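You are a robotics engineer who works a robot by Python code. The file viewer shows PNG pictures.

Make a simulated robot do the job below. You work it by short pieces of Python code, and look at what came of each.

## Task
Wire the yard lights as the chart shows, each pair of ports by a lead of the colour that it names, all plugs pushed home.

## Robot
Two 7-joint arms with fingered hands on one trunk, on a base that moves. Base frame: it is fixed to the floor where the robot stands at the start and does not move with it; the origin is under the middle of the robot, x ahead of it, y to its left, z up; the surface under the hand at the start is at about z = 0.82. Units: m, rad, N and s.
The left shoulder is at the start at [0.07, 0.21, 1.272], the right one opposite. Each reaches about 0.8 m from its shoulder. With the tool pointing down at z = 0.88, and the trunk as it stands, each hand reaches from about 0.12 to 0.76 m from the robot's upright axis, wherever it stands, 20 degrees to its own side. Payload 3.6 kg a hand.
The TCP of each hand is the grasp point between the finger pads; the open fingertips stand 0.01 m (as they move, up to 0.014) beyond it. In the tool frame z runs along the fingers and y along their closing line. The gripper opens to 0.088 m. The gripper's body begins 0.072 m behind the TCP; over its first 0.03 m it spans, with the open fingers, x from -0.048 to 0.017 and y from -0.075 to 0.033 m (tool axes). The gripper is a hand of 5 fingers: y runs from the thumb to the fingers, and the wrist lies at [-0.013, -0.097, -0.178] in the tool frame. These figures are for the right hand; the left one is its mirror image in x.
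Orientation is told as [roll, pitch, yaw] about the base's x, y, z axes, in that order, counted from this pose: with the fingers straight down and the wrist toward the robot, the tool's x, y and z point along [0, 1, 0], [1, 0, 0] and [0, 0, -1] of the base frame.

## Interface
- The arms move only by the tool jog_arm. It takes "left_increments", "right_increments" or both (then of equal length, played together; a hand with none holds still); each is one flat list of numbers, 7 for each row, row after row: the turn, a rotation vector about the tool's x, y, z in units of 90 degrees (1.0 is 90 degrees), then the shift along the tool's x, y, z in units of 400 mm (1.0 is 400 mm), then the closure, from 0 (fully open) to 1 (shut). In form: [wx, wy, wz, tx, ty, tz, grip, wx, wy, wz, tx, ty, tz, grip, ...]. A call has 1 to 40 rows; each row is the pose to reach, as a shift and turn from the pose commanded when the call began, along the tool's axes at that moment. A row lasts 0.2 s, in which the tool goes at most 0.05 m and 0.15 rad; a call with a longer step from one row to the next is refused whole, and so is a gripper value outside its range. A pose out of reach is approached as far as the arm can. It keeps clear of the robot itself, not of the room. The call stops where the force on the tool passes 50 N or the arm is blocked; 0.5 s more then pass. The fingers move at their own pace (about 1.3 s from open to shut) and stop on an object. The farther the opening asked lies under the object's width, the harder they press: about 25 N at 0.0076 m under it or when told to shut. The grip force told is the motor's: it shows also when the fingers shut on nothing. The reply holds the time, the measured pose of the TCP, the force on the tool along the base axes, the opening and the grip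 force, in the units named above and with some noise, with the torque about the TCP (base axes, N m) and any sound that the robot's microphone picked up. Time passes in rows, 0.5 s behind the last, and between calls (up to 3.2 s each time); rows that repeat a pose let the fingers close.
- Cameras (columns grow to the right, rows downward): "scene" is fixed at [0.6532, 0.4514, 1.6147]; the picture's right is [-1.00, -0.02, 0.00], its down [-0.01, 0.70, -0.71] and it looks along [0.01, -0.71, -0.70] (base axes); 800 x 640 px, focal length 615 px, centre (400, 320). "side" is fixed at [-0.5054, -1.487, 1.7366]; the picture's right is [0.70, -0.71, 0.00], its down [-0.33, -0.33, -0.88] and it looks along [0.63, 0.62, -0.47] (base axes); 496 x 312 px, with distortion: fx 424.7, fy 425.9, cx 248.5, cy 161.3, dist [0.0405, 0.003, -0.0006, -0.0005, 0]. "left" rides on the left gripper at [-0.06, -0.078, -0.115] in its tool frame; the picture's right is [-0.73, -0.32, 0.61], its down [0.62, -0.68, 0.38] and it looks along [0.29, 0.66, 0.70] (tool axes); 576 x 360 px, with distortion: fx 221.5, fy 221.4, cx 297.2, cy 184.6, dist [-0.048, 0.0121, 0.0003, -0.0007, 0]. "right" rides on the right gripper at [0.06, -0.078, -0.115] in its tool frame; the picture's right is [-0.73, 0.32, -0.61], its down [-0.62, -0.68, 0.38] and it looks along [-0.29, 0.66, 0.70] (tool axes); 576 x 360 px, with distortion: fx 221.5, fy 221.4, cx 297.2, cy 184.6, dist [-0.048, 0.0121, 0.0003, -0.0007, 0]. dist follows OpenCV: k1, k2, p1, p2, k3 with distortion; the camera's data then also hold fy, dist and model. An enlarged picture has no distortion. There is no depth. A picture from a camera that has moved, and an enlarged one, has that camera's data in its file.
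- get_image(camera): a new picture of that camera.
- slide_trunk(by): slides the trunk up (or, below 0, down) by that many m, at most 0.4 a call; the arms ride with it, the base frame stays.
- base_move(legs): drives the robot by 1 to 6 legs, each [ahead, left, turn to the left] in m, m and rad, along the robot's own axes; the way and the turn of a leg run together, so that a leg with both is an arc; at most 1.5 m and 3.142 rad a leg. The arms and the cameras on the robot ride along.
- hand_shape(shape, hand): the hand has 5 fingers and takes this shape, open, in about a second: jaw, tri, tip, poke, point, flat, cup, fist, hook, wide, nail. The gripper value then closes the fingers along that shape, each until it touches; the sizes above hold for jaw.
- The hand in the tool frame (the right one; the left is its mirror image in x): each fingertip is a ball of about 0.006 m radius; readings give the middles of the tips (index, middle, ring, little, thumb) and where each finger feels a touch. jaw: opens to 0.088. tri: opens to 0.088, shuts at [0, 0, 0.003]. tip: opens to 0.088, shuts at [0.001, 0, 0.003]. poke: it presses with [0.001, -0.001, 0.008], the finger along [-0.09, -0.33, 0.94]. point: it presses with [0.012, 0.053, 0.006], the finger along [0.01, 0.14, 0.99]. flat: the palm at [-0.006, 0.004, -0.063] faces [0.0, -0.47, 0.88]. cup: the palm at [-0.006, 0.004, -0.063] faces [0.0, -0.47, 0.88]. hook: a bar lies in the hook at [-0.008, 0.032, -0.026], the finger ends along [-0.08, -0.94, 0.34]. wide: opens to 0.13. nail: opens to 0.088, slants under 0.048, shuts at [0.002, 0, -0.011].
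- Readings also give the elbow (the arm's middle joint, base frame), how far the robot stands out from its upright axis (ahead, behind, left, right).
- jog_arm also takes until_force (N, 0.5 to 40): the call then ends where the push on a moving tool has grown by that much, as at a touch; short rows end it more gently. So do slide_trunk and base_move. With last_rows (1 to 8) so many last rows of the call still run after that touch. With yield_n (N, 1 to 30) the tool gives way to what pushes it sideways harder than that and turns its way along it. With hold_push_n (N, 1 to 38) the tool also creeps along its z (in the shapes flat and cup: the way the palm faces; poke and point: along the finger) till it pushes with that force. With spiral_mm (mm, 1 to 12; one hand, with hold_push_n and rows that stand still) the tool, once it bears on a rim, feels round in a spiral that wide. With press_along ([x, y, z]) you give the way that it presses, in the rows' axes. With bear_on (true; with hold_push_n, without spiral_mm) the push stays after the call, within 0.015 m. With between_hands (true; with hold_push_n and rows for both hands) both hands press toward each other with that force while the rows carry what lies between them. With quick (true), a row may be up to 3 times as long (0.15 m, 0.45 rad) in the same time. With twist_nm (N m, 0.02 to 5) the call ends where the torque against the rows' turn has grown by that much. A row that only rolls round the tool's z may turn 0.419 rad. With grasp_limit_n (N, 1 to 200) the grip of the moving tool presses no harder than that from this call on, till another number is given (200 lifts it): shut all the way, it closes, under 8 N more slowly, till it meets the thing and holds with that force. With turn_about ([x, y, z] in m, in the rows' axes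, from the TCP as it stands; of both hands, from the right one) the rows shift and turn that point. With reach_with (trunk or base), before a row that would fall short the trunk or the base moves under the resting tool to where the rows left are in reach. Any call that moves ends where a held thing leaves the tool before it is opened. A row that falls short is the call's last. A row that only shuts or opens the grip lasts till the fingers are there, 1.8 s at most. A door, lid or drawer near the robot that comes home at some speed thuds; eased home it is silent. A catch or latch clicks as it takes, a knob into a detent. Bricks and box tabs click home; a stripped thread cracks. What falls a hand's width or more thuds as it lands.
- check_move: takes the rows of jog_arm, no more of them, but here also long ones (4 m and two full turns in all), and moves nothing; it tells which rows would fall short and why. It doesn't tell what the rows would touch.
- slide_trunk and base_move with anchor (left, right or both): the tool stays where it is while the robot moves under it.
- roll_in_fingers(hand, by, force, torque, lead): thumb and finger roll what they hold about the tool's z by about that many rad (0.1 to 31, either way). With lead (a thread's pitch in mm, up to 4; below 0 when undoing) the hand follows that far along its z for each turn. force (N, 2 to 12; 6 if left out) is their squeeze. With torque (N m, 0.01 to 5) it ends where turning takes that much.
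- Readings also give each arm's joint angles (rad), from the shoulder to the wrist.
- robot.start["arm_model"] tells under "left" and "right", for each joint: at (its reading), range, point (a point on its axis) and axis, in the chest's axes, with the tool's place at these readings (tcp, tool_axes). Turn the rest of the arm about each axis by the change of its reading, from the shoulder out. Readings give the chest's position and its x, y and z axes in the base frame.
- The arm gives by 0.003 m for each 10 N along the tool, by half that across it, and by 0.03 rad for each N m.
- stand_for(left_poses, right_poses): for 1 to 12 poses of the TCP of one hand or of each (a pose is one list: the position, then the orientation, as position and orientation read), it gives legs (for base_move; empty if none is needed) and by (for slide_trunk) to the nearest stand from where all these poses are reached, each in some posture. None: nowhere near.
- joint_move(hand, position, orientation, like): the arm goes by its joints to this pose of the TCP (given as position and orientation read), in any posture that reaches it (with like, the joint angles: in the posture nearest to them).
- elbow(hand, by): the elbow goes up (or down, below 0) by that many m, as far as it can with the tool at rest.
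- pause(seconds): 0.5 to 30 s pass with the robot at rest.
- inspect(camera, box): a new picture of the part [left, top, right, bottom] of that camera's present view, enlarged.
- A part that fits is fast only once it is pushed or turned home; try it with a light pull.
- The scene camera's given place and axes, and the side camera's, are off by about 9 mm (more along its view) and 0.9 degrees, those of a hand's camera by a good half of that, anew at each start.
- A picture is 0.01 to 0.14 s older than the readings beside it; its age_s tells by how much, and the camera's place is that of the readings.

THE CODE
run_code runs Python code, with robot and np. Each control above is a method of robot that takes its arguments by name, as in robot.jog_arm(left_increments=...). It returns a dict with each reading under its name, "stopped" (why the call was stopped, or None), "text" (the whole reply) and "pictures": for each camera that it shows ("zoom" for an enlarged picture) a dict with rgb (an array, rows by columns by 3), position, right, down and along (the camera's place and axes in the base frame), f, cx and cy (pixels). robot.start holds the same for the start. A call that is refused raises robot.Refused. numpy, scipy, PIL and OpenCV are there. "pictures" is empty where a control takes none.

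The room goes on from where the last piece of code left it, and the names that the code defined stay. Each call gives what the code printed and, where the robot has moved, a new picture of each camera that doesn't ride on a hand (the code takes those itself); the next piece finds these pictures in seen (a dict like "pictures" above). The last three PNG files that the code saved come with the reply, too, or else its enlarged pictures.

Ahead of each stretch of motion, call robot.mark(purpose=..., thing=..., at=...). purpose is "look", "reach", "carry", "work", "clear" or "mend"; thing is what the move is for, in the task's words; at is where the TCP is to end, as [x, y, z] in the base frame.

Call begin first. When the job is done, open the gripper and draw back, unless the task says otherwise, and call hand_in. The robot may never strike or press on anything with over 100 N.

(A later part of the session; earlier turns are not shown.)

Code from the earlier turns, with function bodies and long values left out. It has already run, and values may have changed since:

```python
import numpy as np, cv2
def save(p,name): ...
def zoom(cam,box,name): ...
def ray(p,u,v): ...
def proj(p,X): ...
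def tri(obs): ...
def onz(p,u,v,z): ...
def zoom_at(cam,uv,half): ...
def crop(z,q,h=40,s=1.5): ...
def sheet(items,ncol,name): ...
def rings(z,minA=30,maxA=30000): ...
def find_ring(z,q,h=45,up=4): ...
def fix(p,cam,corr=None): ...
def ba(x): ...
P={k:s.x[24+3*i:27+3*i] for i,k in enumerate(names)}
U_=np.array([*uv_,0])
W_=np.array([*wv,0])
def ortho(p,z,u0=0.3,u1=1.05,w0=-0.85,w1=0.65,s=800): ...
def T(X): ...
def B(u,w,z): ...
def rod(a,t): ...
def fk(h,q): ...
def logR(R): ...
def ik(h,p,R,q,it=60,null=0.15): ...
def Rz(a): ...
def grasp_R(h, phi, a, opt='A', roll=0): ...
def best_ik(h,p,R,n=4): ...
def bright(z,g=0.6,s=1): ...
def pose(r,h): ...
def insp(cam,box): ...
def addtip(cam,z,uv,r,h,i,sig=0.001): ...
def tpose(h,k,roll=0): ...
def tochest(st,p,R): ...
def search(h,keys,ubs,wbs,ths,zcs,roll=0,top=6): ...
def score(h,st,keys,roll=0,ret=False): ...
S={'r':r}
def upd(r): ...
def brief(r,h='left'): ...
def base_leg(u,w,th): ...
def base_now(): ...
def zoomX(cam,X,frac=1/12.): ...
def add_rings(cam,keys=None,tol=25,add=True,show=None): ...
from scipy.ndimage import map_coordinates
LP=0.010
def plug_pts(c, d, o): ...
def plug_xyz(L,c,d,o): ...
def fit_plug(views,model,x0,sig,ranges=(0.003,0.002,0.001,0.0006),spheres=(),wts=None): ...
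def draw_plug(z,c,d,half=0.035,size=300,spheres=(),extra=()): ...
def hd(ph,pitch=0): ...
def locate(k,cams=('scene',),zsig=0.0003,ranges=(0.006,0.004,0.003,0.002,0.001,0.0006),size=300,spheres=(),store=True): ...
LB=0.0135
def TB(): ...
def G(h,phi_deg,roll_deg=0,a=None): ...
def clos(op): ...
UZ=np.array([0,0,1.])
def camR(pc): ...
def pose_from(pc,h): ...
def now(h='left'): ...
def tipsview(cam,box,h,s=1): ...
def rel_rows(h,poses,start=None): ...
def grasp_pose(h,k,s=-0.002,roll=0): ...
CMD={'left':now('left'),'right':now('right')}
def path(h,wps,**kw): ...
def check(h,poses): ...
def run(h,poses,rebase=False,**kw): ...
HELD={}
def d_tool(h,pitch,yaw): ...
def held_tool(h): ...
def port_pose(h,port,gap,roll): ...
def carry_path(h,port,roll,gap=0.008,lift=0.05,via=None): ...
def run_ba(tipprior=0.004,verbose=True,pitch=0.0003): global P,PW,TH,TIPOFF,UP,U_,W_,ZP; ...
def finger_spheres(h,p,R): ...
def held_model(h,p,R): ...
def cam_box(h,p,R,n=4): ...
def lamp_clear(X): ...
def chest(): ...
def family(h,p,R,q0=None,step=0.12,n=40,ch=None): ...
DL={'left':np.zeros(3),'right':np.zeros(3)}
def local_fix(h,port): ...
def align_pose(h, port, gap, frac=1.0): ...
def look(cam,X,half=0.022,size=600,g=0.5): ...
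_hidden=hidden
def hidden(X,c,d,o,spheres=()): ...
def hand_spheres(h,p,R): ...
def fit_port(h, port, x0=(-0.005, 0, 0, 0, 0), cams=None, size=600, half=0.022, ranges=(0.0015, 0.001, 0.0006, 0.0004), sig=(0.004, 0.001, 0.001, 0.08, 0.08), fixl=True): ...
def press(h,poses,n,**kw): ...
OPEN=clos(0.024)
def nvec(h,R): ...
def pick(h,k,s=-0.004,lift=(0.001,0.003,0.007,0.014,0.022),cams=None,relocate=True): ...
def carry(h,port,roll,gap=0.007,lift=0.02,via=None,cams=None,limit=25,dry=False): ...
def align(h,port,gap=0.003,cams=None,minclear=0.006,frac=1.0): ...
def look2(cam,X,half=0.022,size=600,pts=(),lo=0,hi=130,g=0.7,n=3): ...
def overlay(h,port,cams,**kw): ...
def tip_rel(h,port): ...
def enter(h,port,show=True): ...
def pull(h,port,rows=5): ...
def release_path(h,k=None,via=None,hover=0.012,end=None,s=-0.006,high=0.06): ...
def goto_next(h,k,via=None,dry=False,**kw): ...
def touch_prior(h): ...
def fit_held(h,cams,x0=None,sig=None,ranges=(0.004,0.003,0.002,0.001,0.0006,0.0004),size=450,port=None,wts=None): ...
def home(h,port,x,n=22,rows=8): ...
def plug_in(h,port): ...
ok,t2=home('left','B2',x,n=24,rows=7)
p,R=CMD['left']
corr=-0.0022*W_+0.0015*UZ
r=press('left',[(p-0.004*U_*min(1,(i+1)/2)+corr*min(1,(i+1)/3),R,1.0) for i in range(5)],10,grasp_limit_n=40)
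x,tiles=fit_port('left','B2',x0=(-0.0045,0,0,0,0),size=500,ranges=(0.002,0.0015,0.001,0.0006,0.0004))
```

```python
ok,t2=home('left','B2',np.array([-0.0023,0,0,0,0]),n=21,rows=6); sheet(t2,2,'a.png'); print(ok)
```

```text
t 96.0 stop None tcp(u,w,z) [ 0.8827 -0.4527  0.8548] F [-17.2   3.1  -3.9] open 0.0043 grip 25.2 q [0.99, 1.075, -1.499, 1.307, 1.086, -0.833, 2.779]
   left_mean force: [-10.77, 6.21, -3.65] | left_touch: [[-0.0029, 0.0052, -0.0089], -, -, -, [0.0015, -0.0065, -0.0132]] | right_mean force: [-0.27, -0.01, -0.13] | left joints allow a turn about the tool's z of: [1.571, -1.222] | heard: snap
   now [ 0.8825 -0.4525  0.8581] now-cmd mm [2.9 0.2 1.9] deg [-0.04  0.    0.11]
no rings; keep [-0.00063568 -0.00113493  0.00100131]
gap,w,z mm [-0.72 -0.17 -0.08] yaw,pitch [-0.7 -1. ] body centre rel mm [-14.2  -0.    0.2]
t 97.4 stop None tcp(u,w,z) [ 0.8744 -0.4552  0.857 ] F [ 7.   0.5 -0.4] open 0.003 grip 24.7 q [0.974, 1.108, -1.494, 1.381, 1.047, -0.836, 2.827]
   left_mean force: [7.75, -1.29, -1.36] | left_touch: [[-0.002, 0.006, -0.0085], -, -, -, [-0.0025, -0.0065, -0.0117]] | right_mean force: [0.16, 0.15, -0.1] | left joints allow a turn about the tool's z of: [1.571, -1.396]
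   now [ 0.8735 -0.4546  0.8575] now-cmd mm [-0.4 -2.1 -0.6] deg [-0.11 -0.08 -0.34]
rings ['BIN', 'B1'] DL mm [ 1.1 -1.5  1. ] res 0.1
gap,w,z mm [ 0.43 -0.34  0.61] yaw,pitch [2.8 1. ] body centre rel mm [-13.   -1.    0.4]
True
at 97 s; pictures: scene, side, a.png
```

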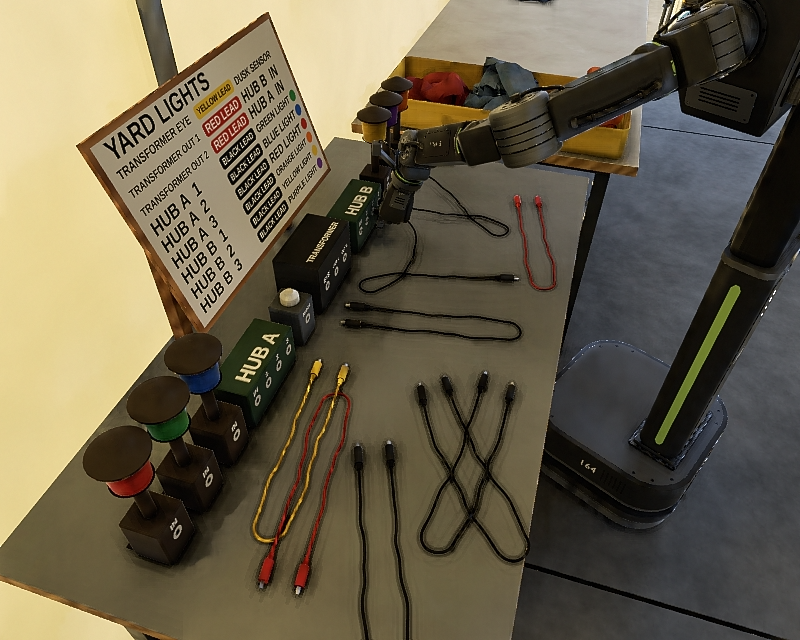

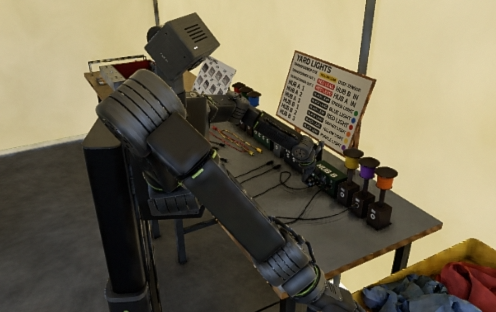

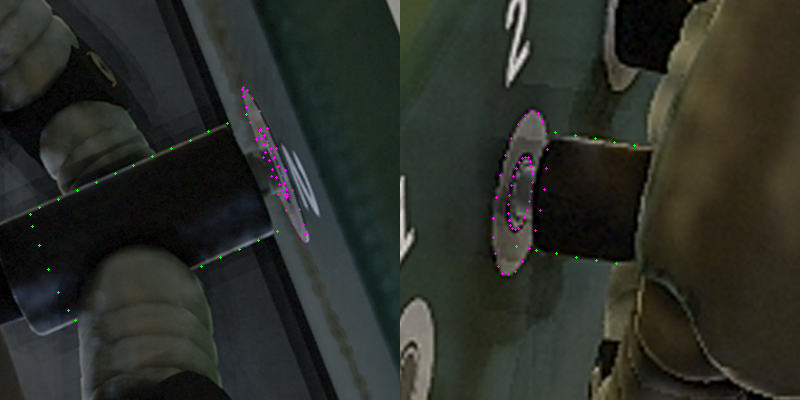

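```python
def edge_score(views,ims,c,d,sp):
    tot=0;n=0
    for z,im in zip(views,ims):
        o=z['position']; L=plug_pts(c,d,o); L=L[(L[:,3]==1)&(L[:,4]==0)]; X,tan=plug_xyz(L,c,d,o); k=~_hidden(X,c,d,o,sp); X=X[k];tan=tan[k]
        if len(X)==0: continue
        q=proj(z,X); t=proj(z,X+1e-4*tan)-q; t/=np.linalg.norm(t,axis=1)[:,None]; nn=np.stack([-t[:,1],t[:,0]],1); ppm=z['f']/((c-o)@z['along']); e=max(1.2,0.0003*ppm)
        s=lambda Q:np.stack([map_coordinates(im[...,k],[Q[:,1],Q[:,0]],order=1,mode='nearest') for k in range(3)],-1)
        tot+=np.minimum(np.linalg.norm(s(q+e*nn)-s(q-e*nn),axis=1),3).sum(); n+=len(X)
    return tot/max(n,1)
def fit_port(h,port,x0=(-0.005,0,0,0,0),cams=None,size=400,half=0.022,ranges=(0.0015,0.001,0.0006,0.0004),sig=(0.002,0.0007,0.0007,0.1,0.1),fixl=True,gaps=np.arange(-0.0105,0.0001,0.0004)):
    if fixl: local_fix(h,port)
    p,R=now(h); p=p+DL[h]; views=[]
    def m(x):
        d=hd(x[3],x[4]); f=P[port]+x[1]*W_+x[2]*UZ; return f+(x[0]-LB)*d,d
    for cm in cams or (h,'scene'):
        zs=[zoomX(cm,P[port]-0.012*U_,frac=1/8. if cm==h else 1/12.) for i in range(2)]
        v=fix(zs[0],cm); v['rgb']=np.mean([np.asarray(q['rgb']).astype(np.float32) for q in zs],0)
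        if cm==h: v['position']=v['position']+DL[h]
        views.append(v)
    sp=hand_spheres(h,p,R); x=fit_plug(views,m,x0,sig,(0.002,0.001),sp)
    ims=[cv2.GaussianBlur(np.sqrt(v['rgb']+4),(0,0),1.0) for v in views]
    sc=[edge_score(views,ims,*m([g,*x[1:]]),sp) for g in gaps]; g=gaps[int(np.argmax(sc))]
    x=fit_plug(views,m,[g,0,0,x[3],x[4]],sig,ranges,sp); c,d=m(x)
    print('scan',round(g*1000,1),'gap,w,z mm',(x[:3]*1000).round(2),'yaw,pitch',np.degrees(x[3:]).round(1),'body centre rel mm',(T(c-P[port])*1000).round(1))
    an=np.linspace(0,2*np.pi,24,endpoint=False); ex=[P[port]+0.009*(np.cos(an)[:,None]*W_+np.sin(an)[:,None]*UZ)]
    return x,[draw_plug(v,c,d,half=half,size=size,spheres=sp,extra=ex) for v in views]
def Fu(r,h):
    f=r.get(h+'_mean force'); return float(np.array(r[h+'_wrist_force'])@U_)
def light_pull(h,port):
    F=-Fu(S['r'],h); back=float(np.clip(F/2.1,3,9))*0.001; p,R=CMD[h]
    robot.mark(purpose='work',thing='light pull on the plug in '+port,at=list(p-0.004*U_))
    r=run(h,[(p-d*back*U_,R,1.0) for d in (0.5,0.9,1,1)],rebase=True)
    F=Fu(r,h)
    if F<2.0:
        back=float(np.clip((3.0-F)/2.1,0.5,4))*0.001; p,R=CMD[h]
        r=run(h,[(p-d*back*U_,R,1.0) for d in (0.7,1,1)],rebase=True)
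    x,t2=fit_port(h,port,x0=(-0.0005,0,0,0,0))
    return x[0]>-0.0012,t2
def home(h,port,x,n=22,rows=8,bias=0.0):
    p,R=CMD[h]; c=np.array([-(LB-x[0])*np.tan(x[3])+x[1],-(LB-x[0])*np.tan(x[4])+x[2]]); corr=np.clip(-0.8*c,-0.002,0.002); corr=corr[0]*W_+corr[1]*UZ
    yb=-R[:,1]*bias; yb-=U_*(yb@U_)
    robot.mark(purpose='work',thing='press the plug home in '+port,at=list(p+corr-x[0]*U_))
    r=press(h,[(p+corr*min(1,(i+1)/2)+yb*min(1,(i+1)/4),R,1.0) for i in range(rows)],n); snap='snap' in r['text']
    x,tiles=fit_port(h,port,x0=(-0.0005 if snap else -0.004,0,0,0,0)); S['x']=x
    if not snap or x[0]<-0.0015: print('NOT HOME?'); return False,tiles
    return light_pull(h,port)
x,tiles=fit_port('left','B2',x0=(-0.003,0,0,0,0))
p,R=CMD['left']
ok,t2=home('left','B2',np.array([x[0],0,0,0,0]),n=21,rows=8); sheet(tiles+t2,4,'a.png'); print(ok)
```

```text
rings ['BIN', 'B1'] DL mm [ 1.1 -1.5  0.9] res 0.0
scan -3.3 gap,w,z mm [-3.4  -0.41 -0.45] yaw,pitch [ 2.  -3.6] body centre rel mm [-16.9  -1.    0.6]
t 99.3 stop None tcp(u,w,z) [ 0.8838 -0.4533  0.8566] F [-16.7   1.7  -5.7] open 0.0036 grip 25.6 q [0.979, 1.07, -1.482, 1.299, 1.086, -0.836, 2.77]
   left_mean force: [-8.64, 4.68, -4.4] | left_touch: [[-0.0031, 0.0071, -0.009], [0.0113, 0.0052, -0.0248], -, -, [0.0037, -0.0052, -0.0134]] | right_mean force: [0.12, 0.22, -0.05] | left joints allow a turn about the tool's z of: [1.571, -1.222]
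   now [ 0.8838 -0.4542  0.8555] now-cmd mm [10.3  0.4 -2. ] deg [0.1  0.15 0.34]
no rings; keep [ 0.00065253 -0.00172114  0.00090838]
scan -0.1 gap,w,z mm [ 0.05 -1.42 -2.02] yaw,pitch [-2.3  9.2] body centre rel mm [-13.3  -0.9  -4.2]
NOT HOME?
False
at 99 s; pictures: scene, side, a.png
```

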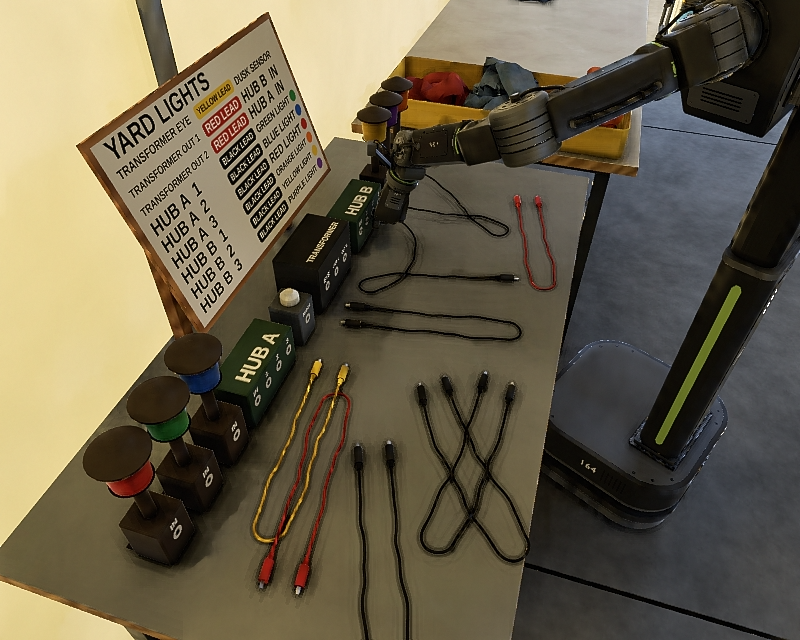

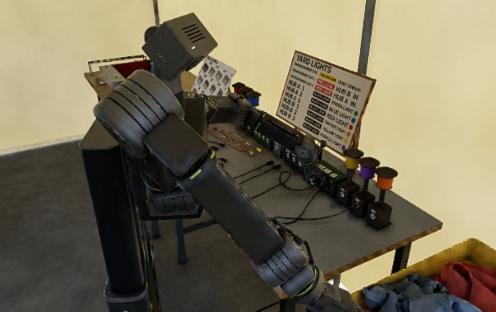

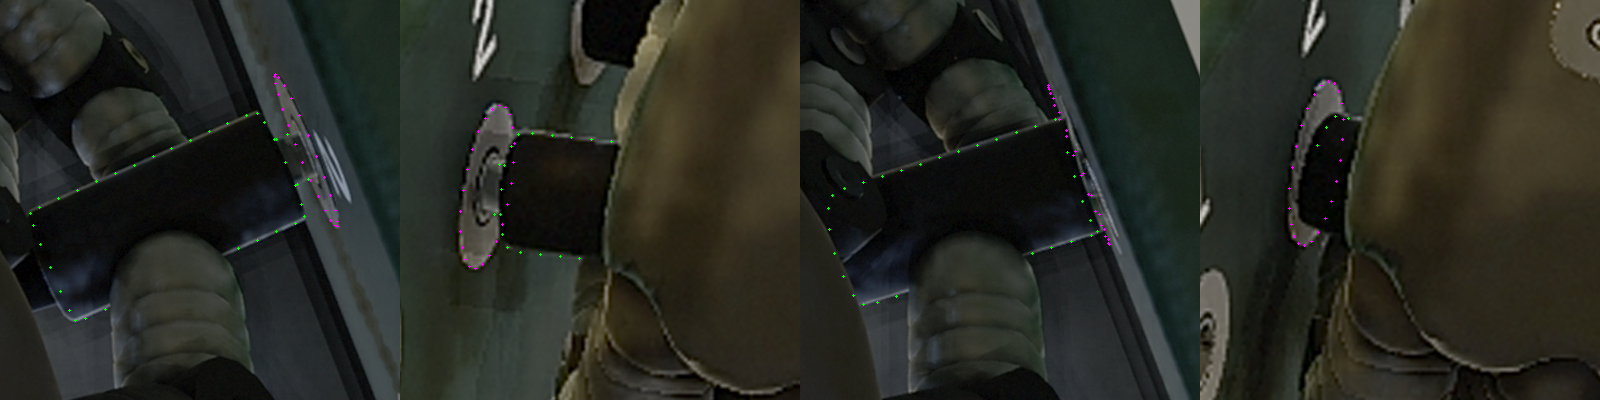

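```python
ok,t2=light_pull('left','B2'); print(ok)
sheet([look2('left',P['B2']-0.008*U_,size=500),look2('scene',P['B2']-0.008*U_,size=500)],2,'a.png')
tiles=locate('K5b',('scene',),zsig=0.0001,size=400); sheet(t2+tiles,3,'b.png')
```

```text
t 100.3 stop None tcp(u,w,z) [ 0.8823 -0.4546  0.8537] F [-3.3  0.7 -5.1] open 0.0039 grip 25.1 q [0.972, 1.084, -1.48, 1.326, 1.07, -0.834, 2.787]
   left_touch: [[-0.0037, 0.0065, -0.0094], [0.009, 0.0052, -0.0258], -, -, [0.0009, -0.0054, -0.0139]] | left joints allow a turn about the tool's z of: [1.571, -1.222]
   now [ 0.8815 -0.4545  0.8549] now-cmd mm [ 5.6 -0.3 -0.6] deg [-0.18 -0.07 -0.24]
t 101.1 stop None tcp(u,w,z) [ 0.8809 -0.4546  0.8557] F [ 0.6 -0.6 -5.8] open 0.0035 grip 24.7 q [0.972, 1.093, -1.48, 1.346, 1.063, -0.838, 2.798]
   left_touch: [[-0.0023, 0.0072, -0.0092], [0.0078, 0.0055, -0.0247], -, -, [-0.001, -0.0053, -0.0135]] | left joints allow a turn about the tool's z of: [1.571, -1.396]
   now [ 0.8796 -0.4548  0.8575] now-cmd mm [ 1.2 -0.3  2.7] deg [ 0.05  0.07 -0.02]
rings ['BIN'] DL mm [ 0.9 -1.1  1. ] res 0.0
scan -0.5 gap,w,z mm [-0.73 -0.53 -0.62] yaw,pitch [-1.2 -1.9] body centre rel mm [-14.2  -0.2  -0.1]
True
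K5b ('scene',) [ 0.5766 -0.3602  0.8278] -163.5
at 101 s; pictures: scene, side, a.png, b.png
```

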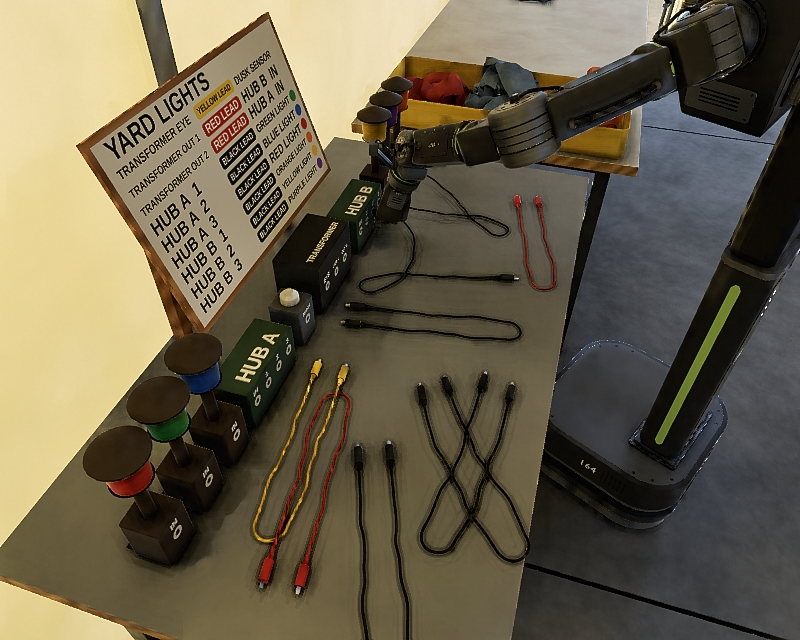

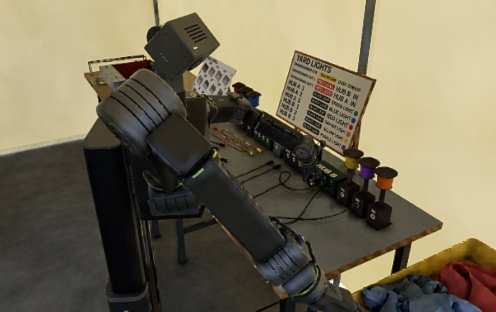

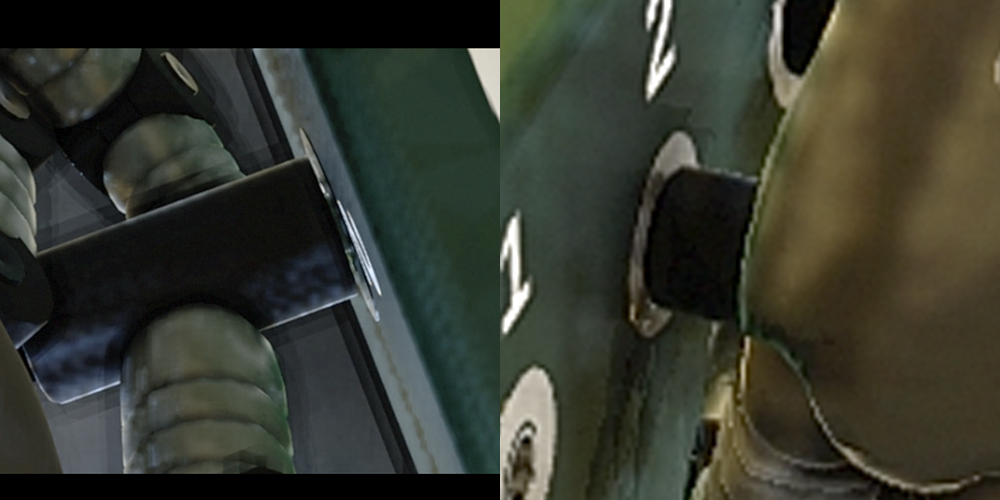

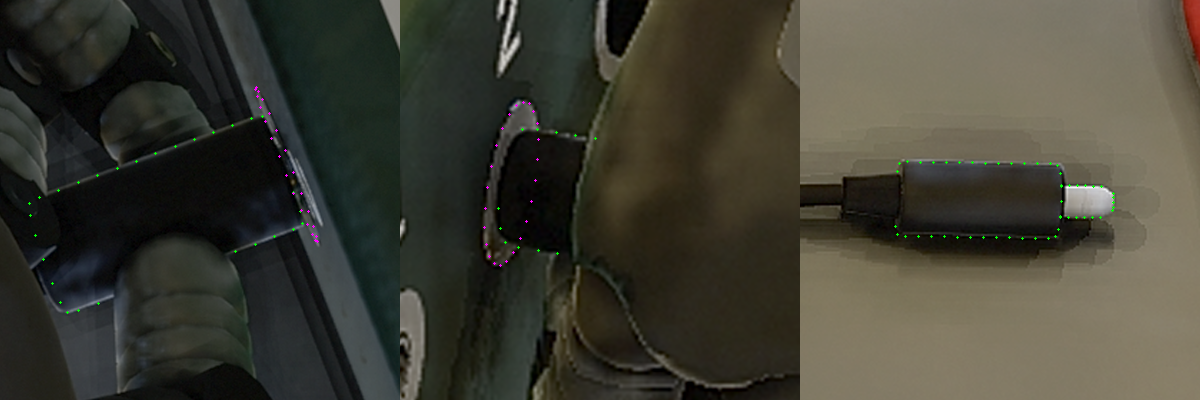

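```python
p,R=CMD['left']
r=run('left',[(p-d*(0.0015*U_+0.0018*UZ),R,1.0) for d in (0.7,1,1,1)],rebase=True)
x,t2=fit_port('left','B2',x0=(-0.0005,0,0,0,0))
if x[0]>-0.001:
    via=[(B(0.73,-0.42,0.92),G('left',-55),OPEN),(B(0.61,-0.38,0.905),G('left',-135),OPEN)]
    tiles=goto_next('left','K5b',via=via)
    if tiles: sheet(tiles+[look2('scene',(P['B2']+P['B3'])/2-0.012*U_,half=0.03,size=450)],2,'a.png')
else: sheet(t2,2,'a.png')
```

```text
t 102.0 stop None tcp(u,w,z) [ 0.8799 -0.4554  0.856 ] F [ 3.2 -0.3 -0.9] open 0.0031 grip 25.2 q [0.969, 1.093, -1.48, 1.347, 1.058, -0.834, 2.803]
   left_mean force: [3.49, -1.34, -2.0] | left_touch: [[-0.0026, 0.0068, -0.0091], [0.0059, 0.0055, -0.0247], -, -, [-0.0025, -0.0058, -0.0133]] | right_mean force: [0.05, -0.35, -0.26] | left joints allow a turn about the tool's z of: [1.571, -1.396]
   now [ 0.8795 -0.4556  0.8556] now-cmd mm [ 1.4 -0.8 -0.1] deg [-0.03 -0.3   0.02]
rings ['BIN', 'B1'] DL mm [ 0.2 -0.7  1.4] res 0.2
scan -0.1 gap,w,z mm [-0.43 -0.38 -0.54] yaw,pitch [-0.9  1.3] body centre rel mm [-13.9  -0.2  -0.8]
30 every row is in reach lamp clearance [ 77.  90. 110. 119. 130.] 77
t 109.2 stop None tcp(u,w,z) [ 0.577  -0.3605  0.83  ] F [-0.  -0.6 -0.3] open 0.0229 grip 0.1 q [1.332, 1.429, -2.454, 1.473, -0.188, 0.888, 1.426]
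   left joints allow a turn about the tool's z of: [0.698, -0.524]
   now [ 0.5764 -0.3596  0.8304] now-cmd mm [-0.6  1.1  0.2] deg [0.14 0.03 0.02]
K5b ('left',) [ 0.5773 -0.361   0.8275] -165.3
at 109 s; pictures: scene, side, a.png
```

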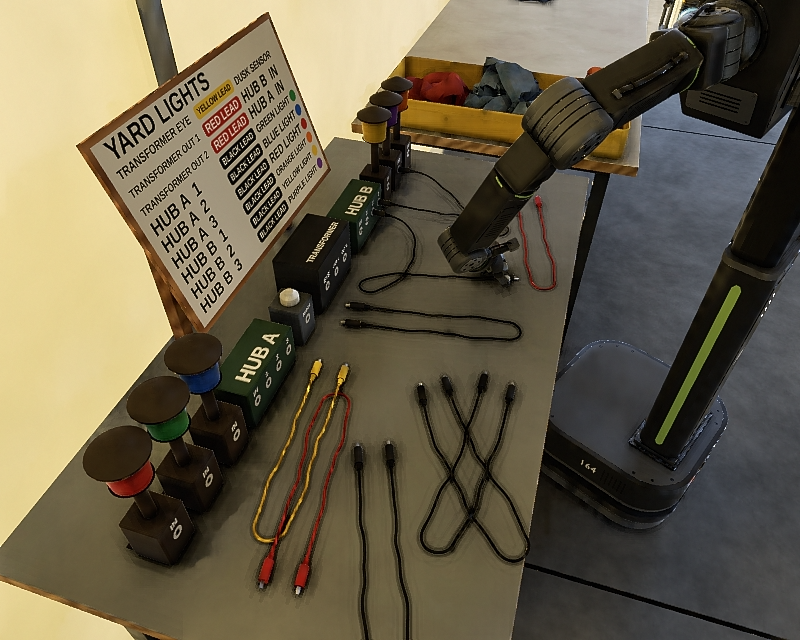

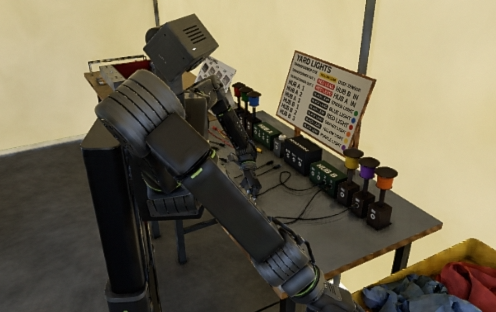

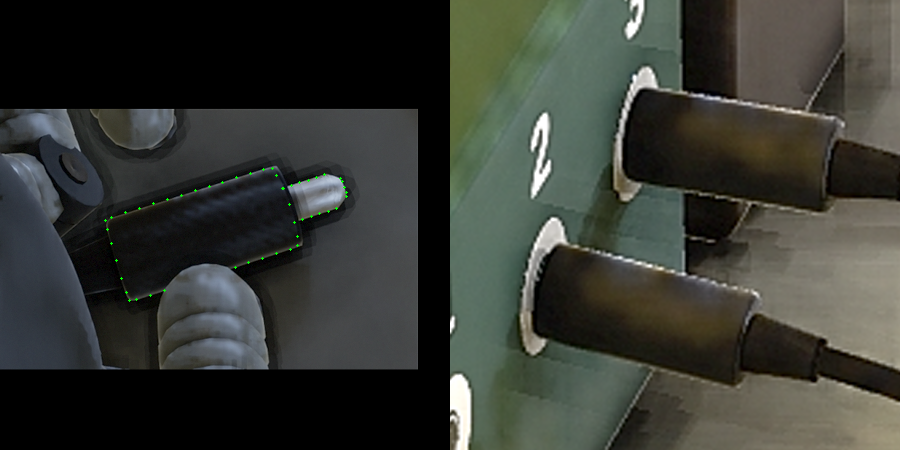

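```python
def seat(port,cams=('scene','side'),size=400,show=True,h='left'):
    views=[]
    def m(x):
        d=hd(x[3],x[4]); f=P[port]+x[1]*W_+x[2]*UZ; return f+(x[0]-LB)*d,d
    for cm in cams:
        zs=[zoomX(cm,P[port]-0.012*U_) for i in range(4)]
        v=fix(zs[0],cm); v['rgb']=np.mean([np.asarray(q['rgb']).astype(np.float32) for q in zs],0); views.append(v)
    x=fit_plug(views,m,[-0.0005,0,0,0,0],(0.003,0.0005,0.0005,0.1,0.1),(0.003,0.002,0.0015,0.001,0.0006,0.0004)); c,d=m(x)
    print(port,'gap,w,z mm',(x[:3]*1000).round(2),'yaw,pitch',np.degrees(x[3:]).round(1))
    an=np.linspace(0,2*np.pi,24,endpoint=False); ex=[P[port]+0.009*(np.cos(an)[:,None]*W_+np.sin(an)[:,None]*UZ)]
    return [draw_plug(v,c,d,half=0.025,size=size,extra=ex) for v in views]
t=[seat(k) for k in ('B2','B3','purple')]
sheet([a[0] for a in t]+[a[1] for a in t],3,'a.png')
```

```text
B2 gap,w,z mm [-0.74  0.02 -0.23] yaw,pitch [-0.   3.9]
B3 gap,w,z mm [-0.05  0.07  0.21] yaw,pitch [ 1.2 -0.9]
purple gap,w,z mm [-0.55  0.06 -0.09] yaw,pitch [ 3.3 -0.1]
at 109 s; pictures: a.png
```

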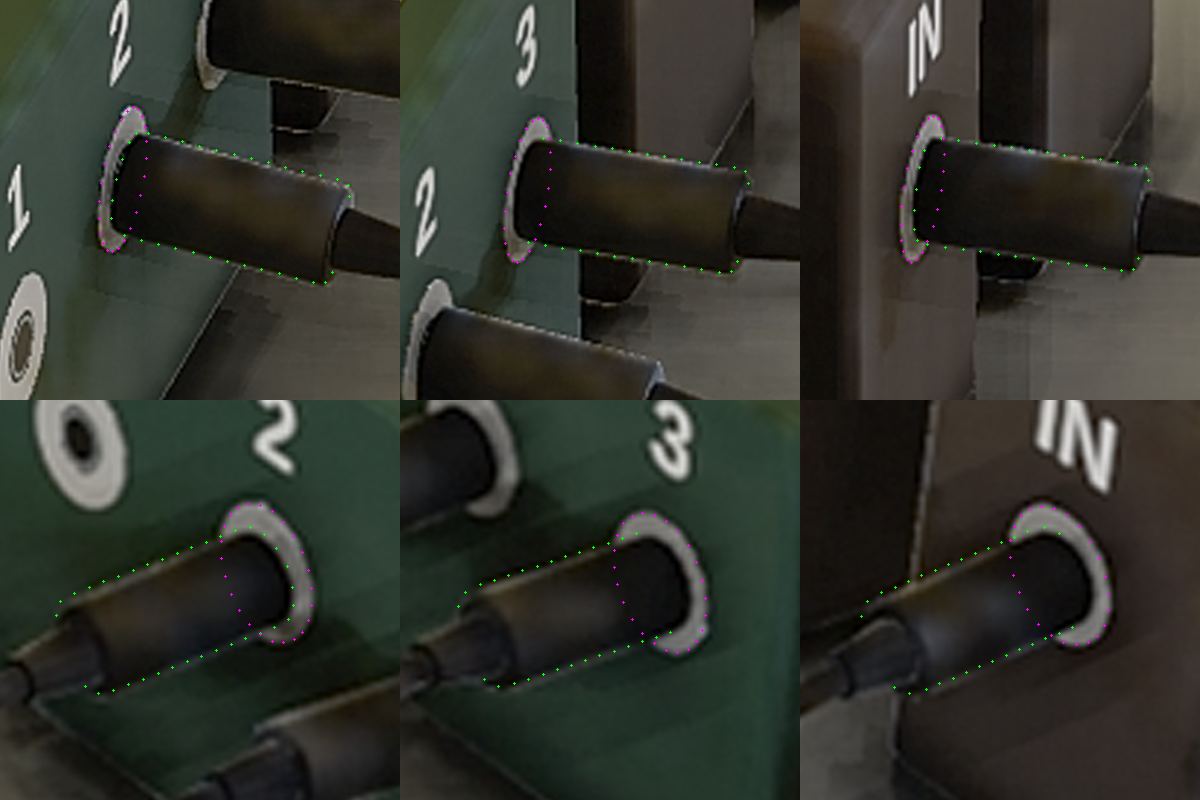

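```python
def firm(h): HELD[h]=HELD[h]+[0.0003,-0.0008,0.001,np.radians(-3),0]
tiles=pick('left','K5b',s=-0.006)
if tiles:
    firm('left')
    via=[(B(0.63,-0.42,0.895),G('left',-115)),(B(0.74,-0.52,0.90),G('left',-45,-15))]
    tiles=carry('left','yellow',-48,via=via,lift=0.03)
    if tiles: sheet(tiles,2,'a.png')
```

```text
K5b ('left',) [ 0.5773 -0.361   0.8275] -165.3
off [ 0.6 -1.1  0. ]
t 111.2 stop stopped in row 8 (left hand): the force on the tool changed by as much as was asked; the commanded pose now lies on the row's line, as far along as the tool got tcp(u,w,z) [ 0.5776 -0.3607  0.8174] F [ 0.2 -1.2  1. ] open 0.024 grip 0.0 q [1.052, 1.396, -2.169, 1.414, -0.23, 0.909, 1.429]
   left_touch: [-, [0.0101, 0.0003, -0.0206], -, -, -] | left joints allow a turn about the tool's z of: [0.698, -0.524] | stopped in row 8 (left hand): the force on the tool changed by as much as was asked; the commanded pose now lies on the row's line, as far along as the tool got
   now [ 0.5762 -0.3612  0.8187] now-cmd mm [-2.2  1.3  4.5] deg [ 0.14  0.13 -0.12]
touch height 0.5
t 112.6 stop None tcp(u,w,z) [ 0.5785 -0.3636  0.8163] F [ 0.4 -0.8  1.2] open 0.0101 grip 4.6 q [1.051, 1.391, -2.169, 1.412, -0.229, 0.908, 1.429]
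   left_mean force: [0.2, 0.02, 1.85] | left_touch: [[-0.0024, 0.0021, -0.0095], -, -, -, [-0.0005, -0.0161, -0.0079]] | right_mean force: [0.23, 0.2, 0.07] | left joints allow a turn about the tool's z of: [0.698, -0.524]
   now [ 0.5774 -0.3635  0.8176] now-cmd mm [ 1.2 -2.3  0.2] deg [ 0.09 -0.02 -0.02]
t 114.2 stop None tcp(u,w,z) [ 0.5767 -0.3626  0.8376] F [ 0.8  0.  -0.5] open 0.0071 grip 2.9 q [1.108, 1.466, -2.155, 1.489, -0.323, 0.915, 1.513]
   left_touch: [[-0.0032, 0.0027, -0.0108], -, -, -, [-0.0031, -0.0112, -0.0111]] | left joints allow a turn about the tool's z of: [0.698, -0.698]
   now [ 0.576  -0.3623  0.8382] now-cmd mm [-0.2 -1.1 -1.3] deg [ 0.13 -0.05  0.01]
[[-0.0031, 0.0061, -0.0099], [0.008, -0.0038, -0.0439], [0.0202, -0.0043, -0.0508], [0.0294, -0.0074, -0.0547], [-0.0023, -0.0149, -0.0112]]
touch prior [-4.2  1.4 -1. ]
held s,y,n mm [ 3.8 -4.2  2.3] pitch,yaw [-0.1 -1.4] tip [ 0.552  -0.3636  0.8501] dir [-0.974 -0.228  0.002]
29 every row is in reach lamp clearance 15
t 120.3 stop None tcp(u,w,z) [ 0.8596 -0.5589  0.8519] F [-0.8 -0.6  0. ] open 0.0043 grip 10.8 q [0.585, 0.857, -0.876, 1.435, 0.745, -1.04, 2.901]
   left_touch: [[-0.0041, 0.0025, -0.0097], -, -, -, [-0.0028, -0.0094, -0.0115]] | left joints allow a turn about the tool's z of: [1.745, -1.047]
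   now [ 0.8588 -0.5589  0.8534] now-cmd mm [ 0.3 -0.9 -0.7] deg [0.4  0.15 0.09]
[-0.004, 0.0049, -0.0102] [-0.0014, -0.0144, -0.0127]
rings ['yellow'] DL mm [ 0.3 -0.9  0.3] res 0.0
touch prior [-3.4  1.3 -9.9]
held s,y,n mm [ 3.9 -4.1  2.5] pitch,yaw [-6.4 -8.5] tip ('rel mm', array([-6.9, -2.9,  1.9])) dir [ 0.991 -0.04   0.127]
at 120 s; pictures: scene, side, a.png
```

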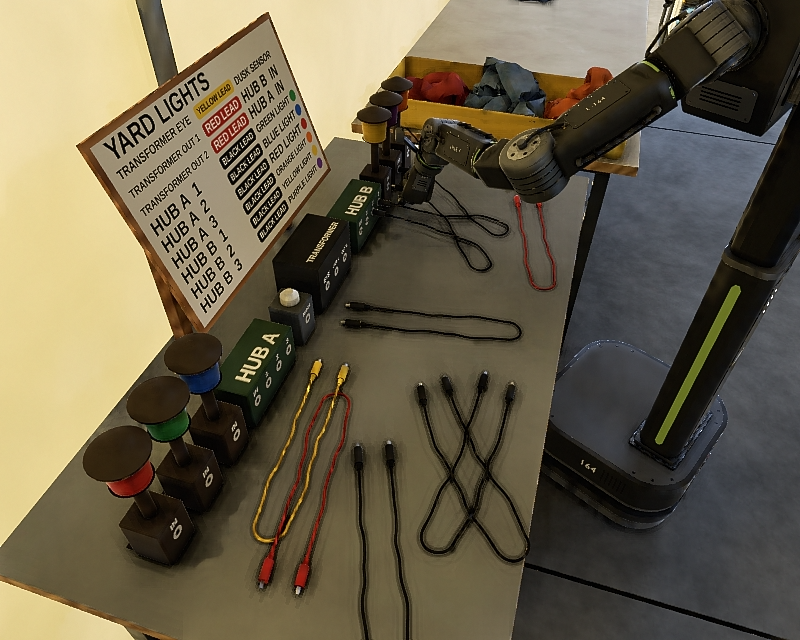

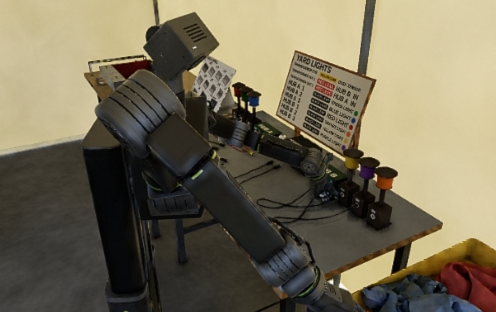

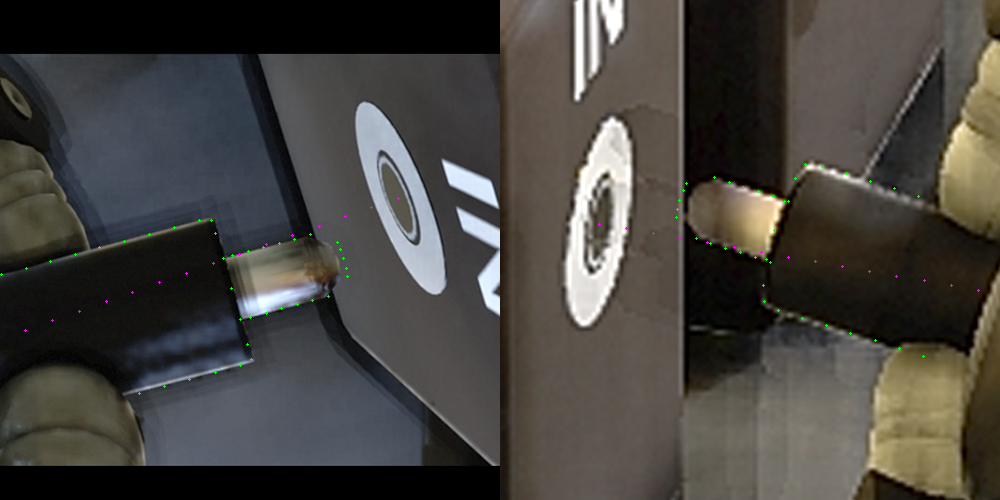

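```python
def light_pull(h,port,bias=0.0):
    F=-Fu(S['r'],h); back=float(np.clip(F/2.1,3,9))*0.001; p,R=CMD[h]
    f=np.array(S['r'][h+'_wrist_force'],float); lat=f-U_*(f@U_); lat=np.clip(lat*0.0003,-0.0015,0.0015)
    robot.mark(purpose='work',thing='light pull on the plug in '+port,at=list(p-0.004*U_))
    r=run(h,[(p-d*back*U_+d*lat,R,1.0) for d in (0.5,0.9,1,1)],rebase=True)
    F=Fu(r,h)
    if F<2.0:
        back=float(np.clip((3.5-F)/2.0,0.5,4.5))*0.001; p,R=CMD[h]
        r=run(h,[(p-d*back*U_,R,1.0) for d in (0.7,1,1)],rebase=True)
    x,t2=fit_port(h,port,x0=(-0.0005,0,0,0,0))
    return x[0]>-0.0012,t2
def plug_in(h,port,bias=0.0015):
    x,tiles=enter(h,port); S['x']=x
    if x[0]<-0.0075 or np.hypot(x[1],x[2])>0.0012: print('NOT ENTERED?'); sheet(tiles,2,'a.png'); return False
    ok,t2=home(h,port,x,bias=bias); sheet([cv2.resize(t,(400,400)) for t in tiles]+t2,4,'a.png'); print('OK' if ok else 'FAIL'); return ok
def enter(h,port):
    t,d=tip_rel(h,port); p,R=CMD[h]; corr=-t[1]*W_-t[2]*UZ; straight=0.6*0.026*(d[1]*W_+d[2]*UZ); gap=-t[0]
    ps=[(p+corr+0.0*U_,R,1.0)]
    for dep in np.arange(-gap+0.002,0.0105,0.002):
        ps.append((p+corr+(dep+gap)*U_+straight*np.clip((dep-0.003)/0.004,0,1),R,1.0))
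    robot.mark(purpose='work',thing='push the plug into '+port,at=list(p+corr+(gap+LP)*U_))
    r=run(h,ps+[ps[-1]],until_force=4.5,rebase=True)
    return fit_port(h,port,x0=(-0.006,0,0,0,0),sig=(0.003,0.002,0.002,0.1,0.1),ranges=(0.002,0.0015,0.001,0.0006,0.0004))
ok=plug_in('left','yellow')
```

```text
t 122.7 stop stopped in row 9 (left hand): the force on the tool changed by as much as was asked; the commanded pose now lies on the row's line, as far along as the tool got tcp(u,w,z) [ 0.8696 -0.5559  0.852 ] F [-1.  -0.5 -0.9] open 0.0035 grip 20.1 q [0.6, 0.841, -0.869, 1.381, 0.761, -1.03, 2.859]
   left_touch: [[-0.0024, 0.0021, -0.0107], -, -, -, [-0.0025, -0.0097, -0.0108]] | left joints allow a turn about the tool's z of: [1.745, -1.396] | stopped in row 9 (left hand): the force on the tool changed by as much as was asked; the commanded pose now lies on the row's line, as far along as the tool got
   now [ 0.8691 -0.5555  0.853 ] now-cmd mm [-5.4  0.1 -1.2] deg [0.45 0.06 0.19]
no rings; keep [ 4.84120258e-05 -9.41863153e-04  3.14483905e-04]
scan -6.9 gap,w,z mm [-7.03  0.77  0.22] yaw,pitch [-1.2  5.3] body centre rel mm [-20.4   1.2  -1.7]
t 124.5 stop None tcp(u,w,z) [ 0.877  -0.5571  0.8536] F [-15.9   2.3  -3.4] open 0.003 grip 25.0 q [0.625, 0.817, -0.866, 1.332, 0.773, -1.033, 2.827]
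   left_mean force: [-13.38, 6.84, -3.14] | left_touch: [[-0.0028, 0.0031, -0.0099], -, -, -, [0.0008, -0.0091, -0.0124]] | right_mean force: [0.37, 0.18, 0.03] | left joints allow a turn about the tool's z of: [1.571, -1.396]
   now [ 0.8755 -0.5562  0.854 ] now-cmd mm [ 6.4  1.3 -1.4] deg [0.   0.29 0.16]
no rings; keep [ 4.84120258e-05 -9.41863153e-04  3.14483905e-04]
scan -4.5 gap,w,z mm [-4.32  1.1   0.55] yaw,pitch [0.2 5.8] body centre rel mm [-17.7   1.1  -1.3]
NOT HOME?
FAIL
at 125 s; pictures: scene, side, a.png
```

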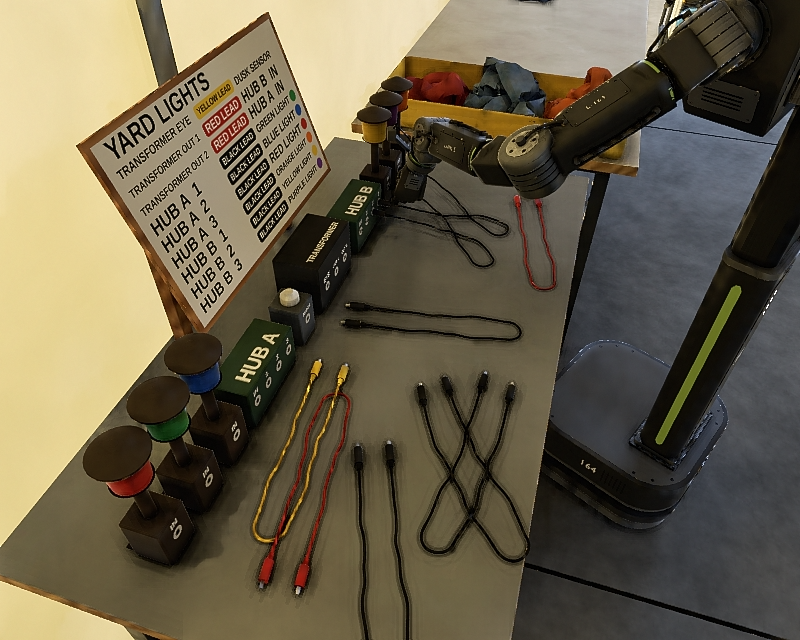

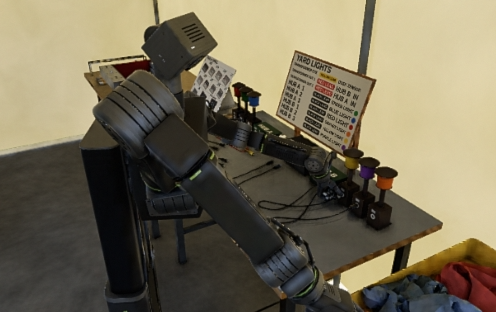

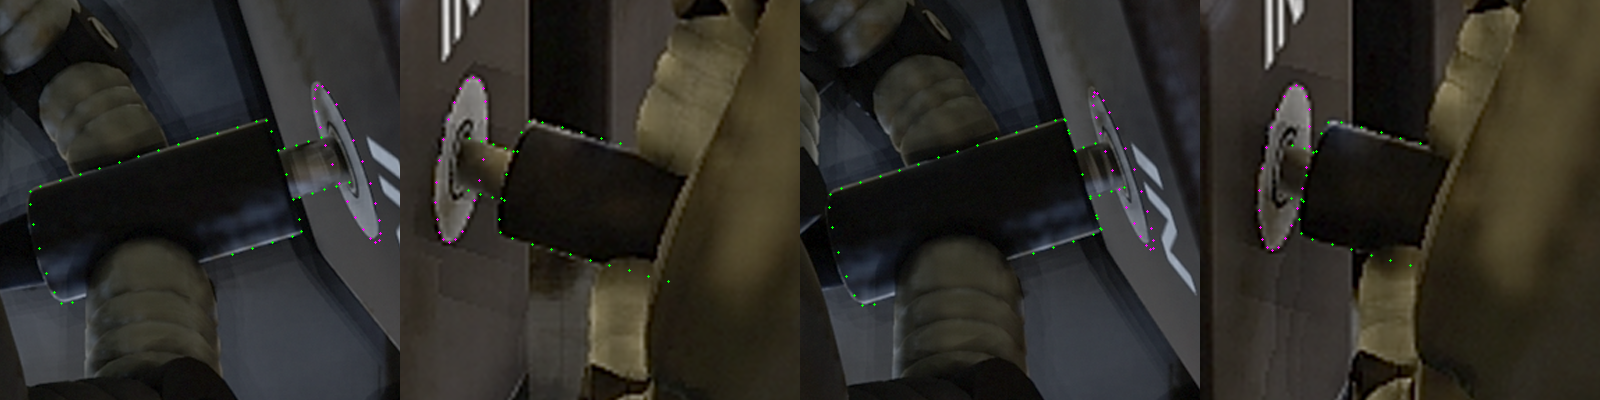

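```python
ok,t2=home('left','yellow',np.array([-0.0043,0,0,np.radians(-1),np.radians(8)]),n=21,rows=7); sheet(t2,2,'a.png'); print(ok)
```

```text
t 126.1 stop None tcp(u,w,z) [ 0.8814 -0.5558  0.8549] F [-18.4   3.9  -3.8] open 0.0031 grip 25.1 q [0.637, 0.808, -0.864, 1.309, 0.78, -1.035, 2.812]
   left_mean force: [-13.68, 7.98, -4.7] | left_touch: [[-0.0025, 0.0033, -0.0109], -, -, -, [0.0019, -0.0088, -0.0117]] | right_mean force: [-0.03, 0.07, -0.04] | left joints allow a turn about the tool's z of: [1.571, -1.396] | heard: snap
   now [ 0.8814 -0.5558  0.8545] now-cmd mm [ 5.8  0.6 -1.6] deg [ 0.08 -0.    0.02]
no rings; keep [ 4.84120258e-05 -9.41863153e-04  3.14483905e-04]
scan -0.1 gap,w,z mm [0.36 1.85 0.65] yaw,pitch [0.4 3.6] body centre rel mm [-13.1   1.7  -0.2]
t 127.0 stop None tcp(u,w,z) [ 0.8799 -0.5572  0.8557] F [-3.3  1.6 -0.5] open 0.0023 grip 24.6 q [0.623, 0.822, -0.859, 1.34, 0.771, -1.037, 2.827]
   left_touch: [[-0.0024, 0.0034, -0.0103], -, -, -, [0.0004, -0.0099, -0.0114]] | left joints allow a turn about the tool's z of: [1.745, -1.571]
   now [ 0.8791 -0.5567  0.855 ] now-cmd mm [ 6.5 -2.1  1.7] deg [-0.08 -0.03  0.05]
t 127.8 stop None tcp(u,w,z) [ 0.8772 -0.5568  0.8546] F [ 6.2  1.  -0.1] open 0.0022 grip 25.6 q [0.616, 0.827, -0.857, 1.356, 0.768, -1.038, 2.836]
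   left_touch: [[-0.0032, 0.0028, -0.0094], -, -, -, [-0.0008, -0.01, -0.0109]] | left joints allow a turn about the tool's z of: [1.745, -1.571]
   now [ 0.8761 -0.557   0.8563] now-cmd mm [ 0.4 -0.2  1.2] deg [ 0.09 -0.09 -0.23]
no rings; keep [ 4.84120258e-05 -9.41863153e-04  3.14483905e-04]
scan -0.1 gap,w,z mm [-1.34 -0.05 -0.14] yaw,pitch [ 0.1 -0.2] body centre rel mm [-14.8  -0.1  -0.1]
False
at 128 s; pictures: scene, side, a.png
```

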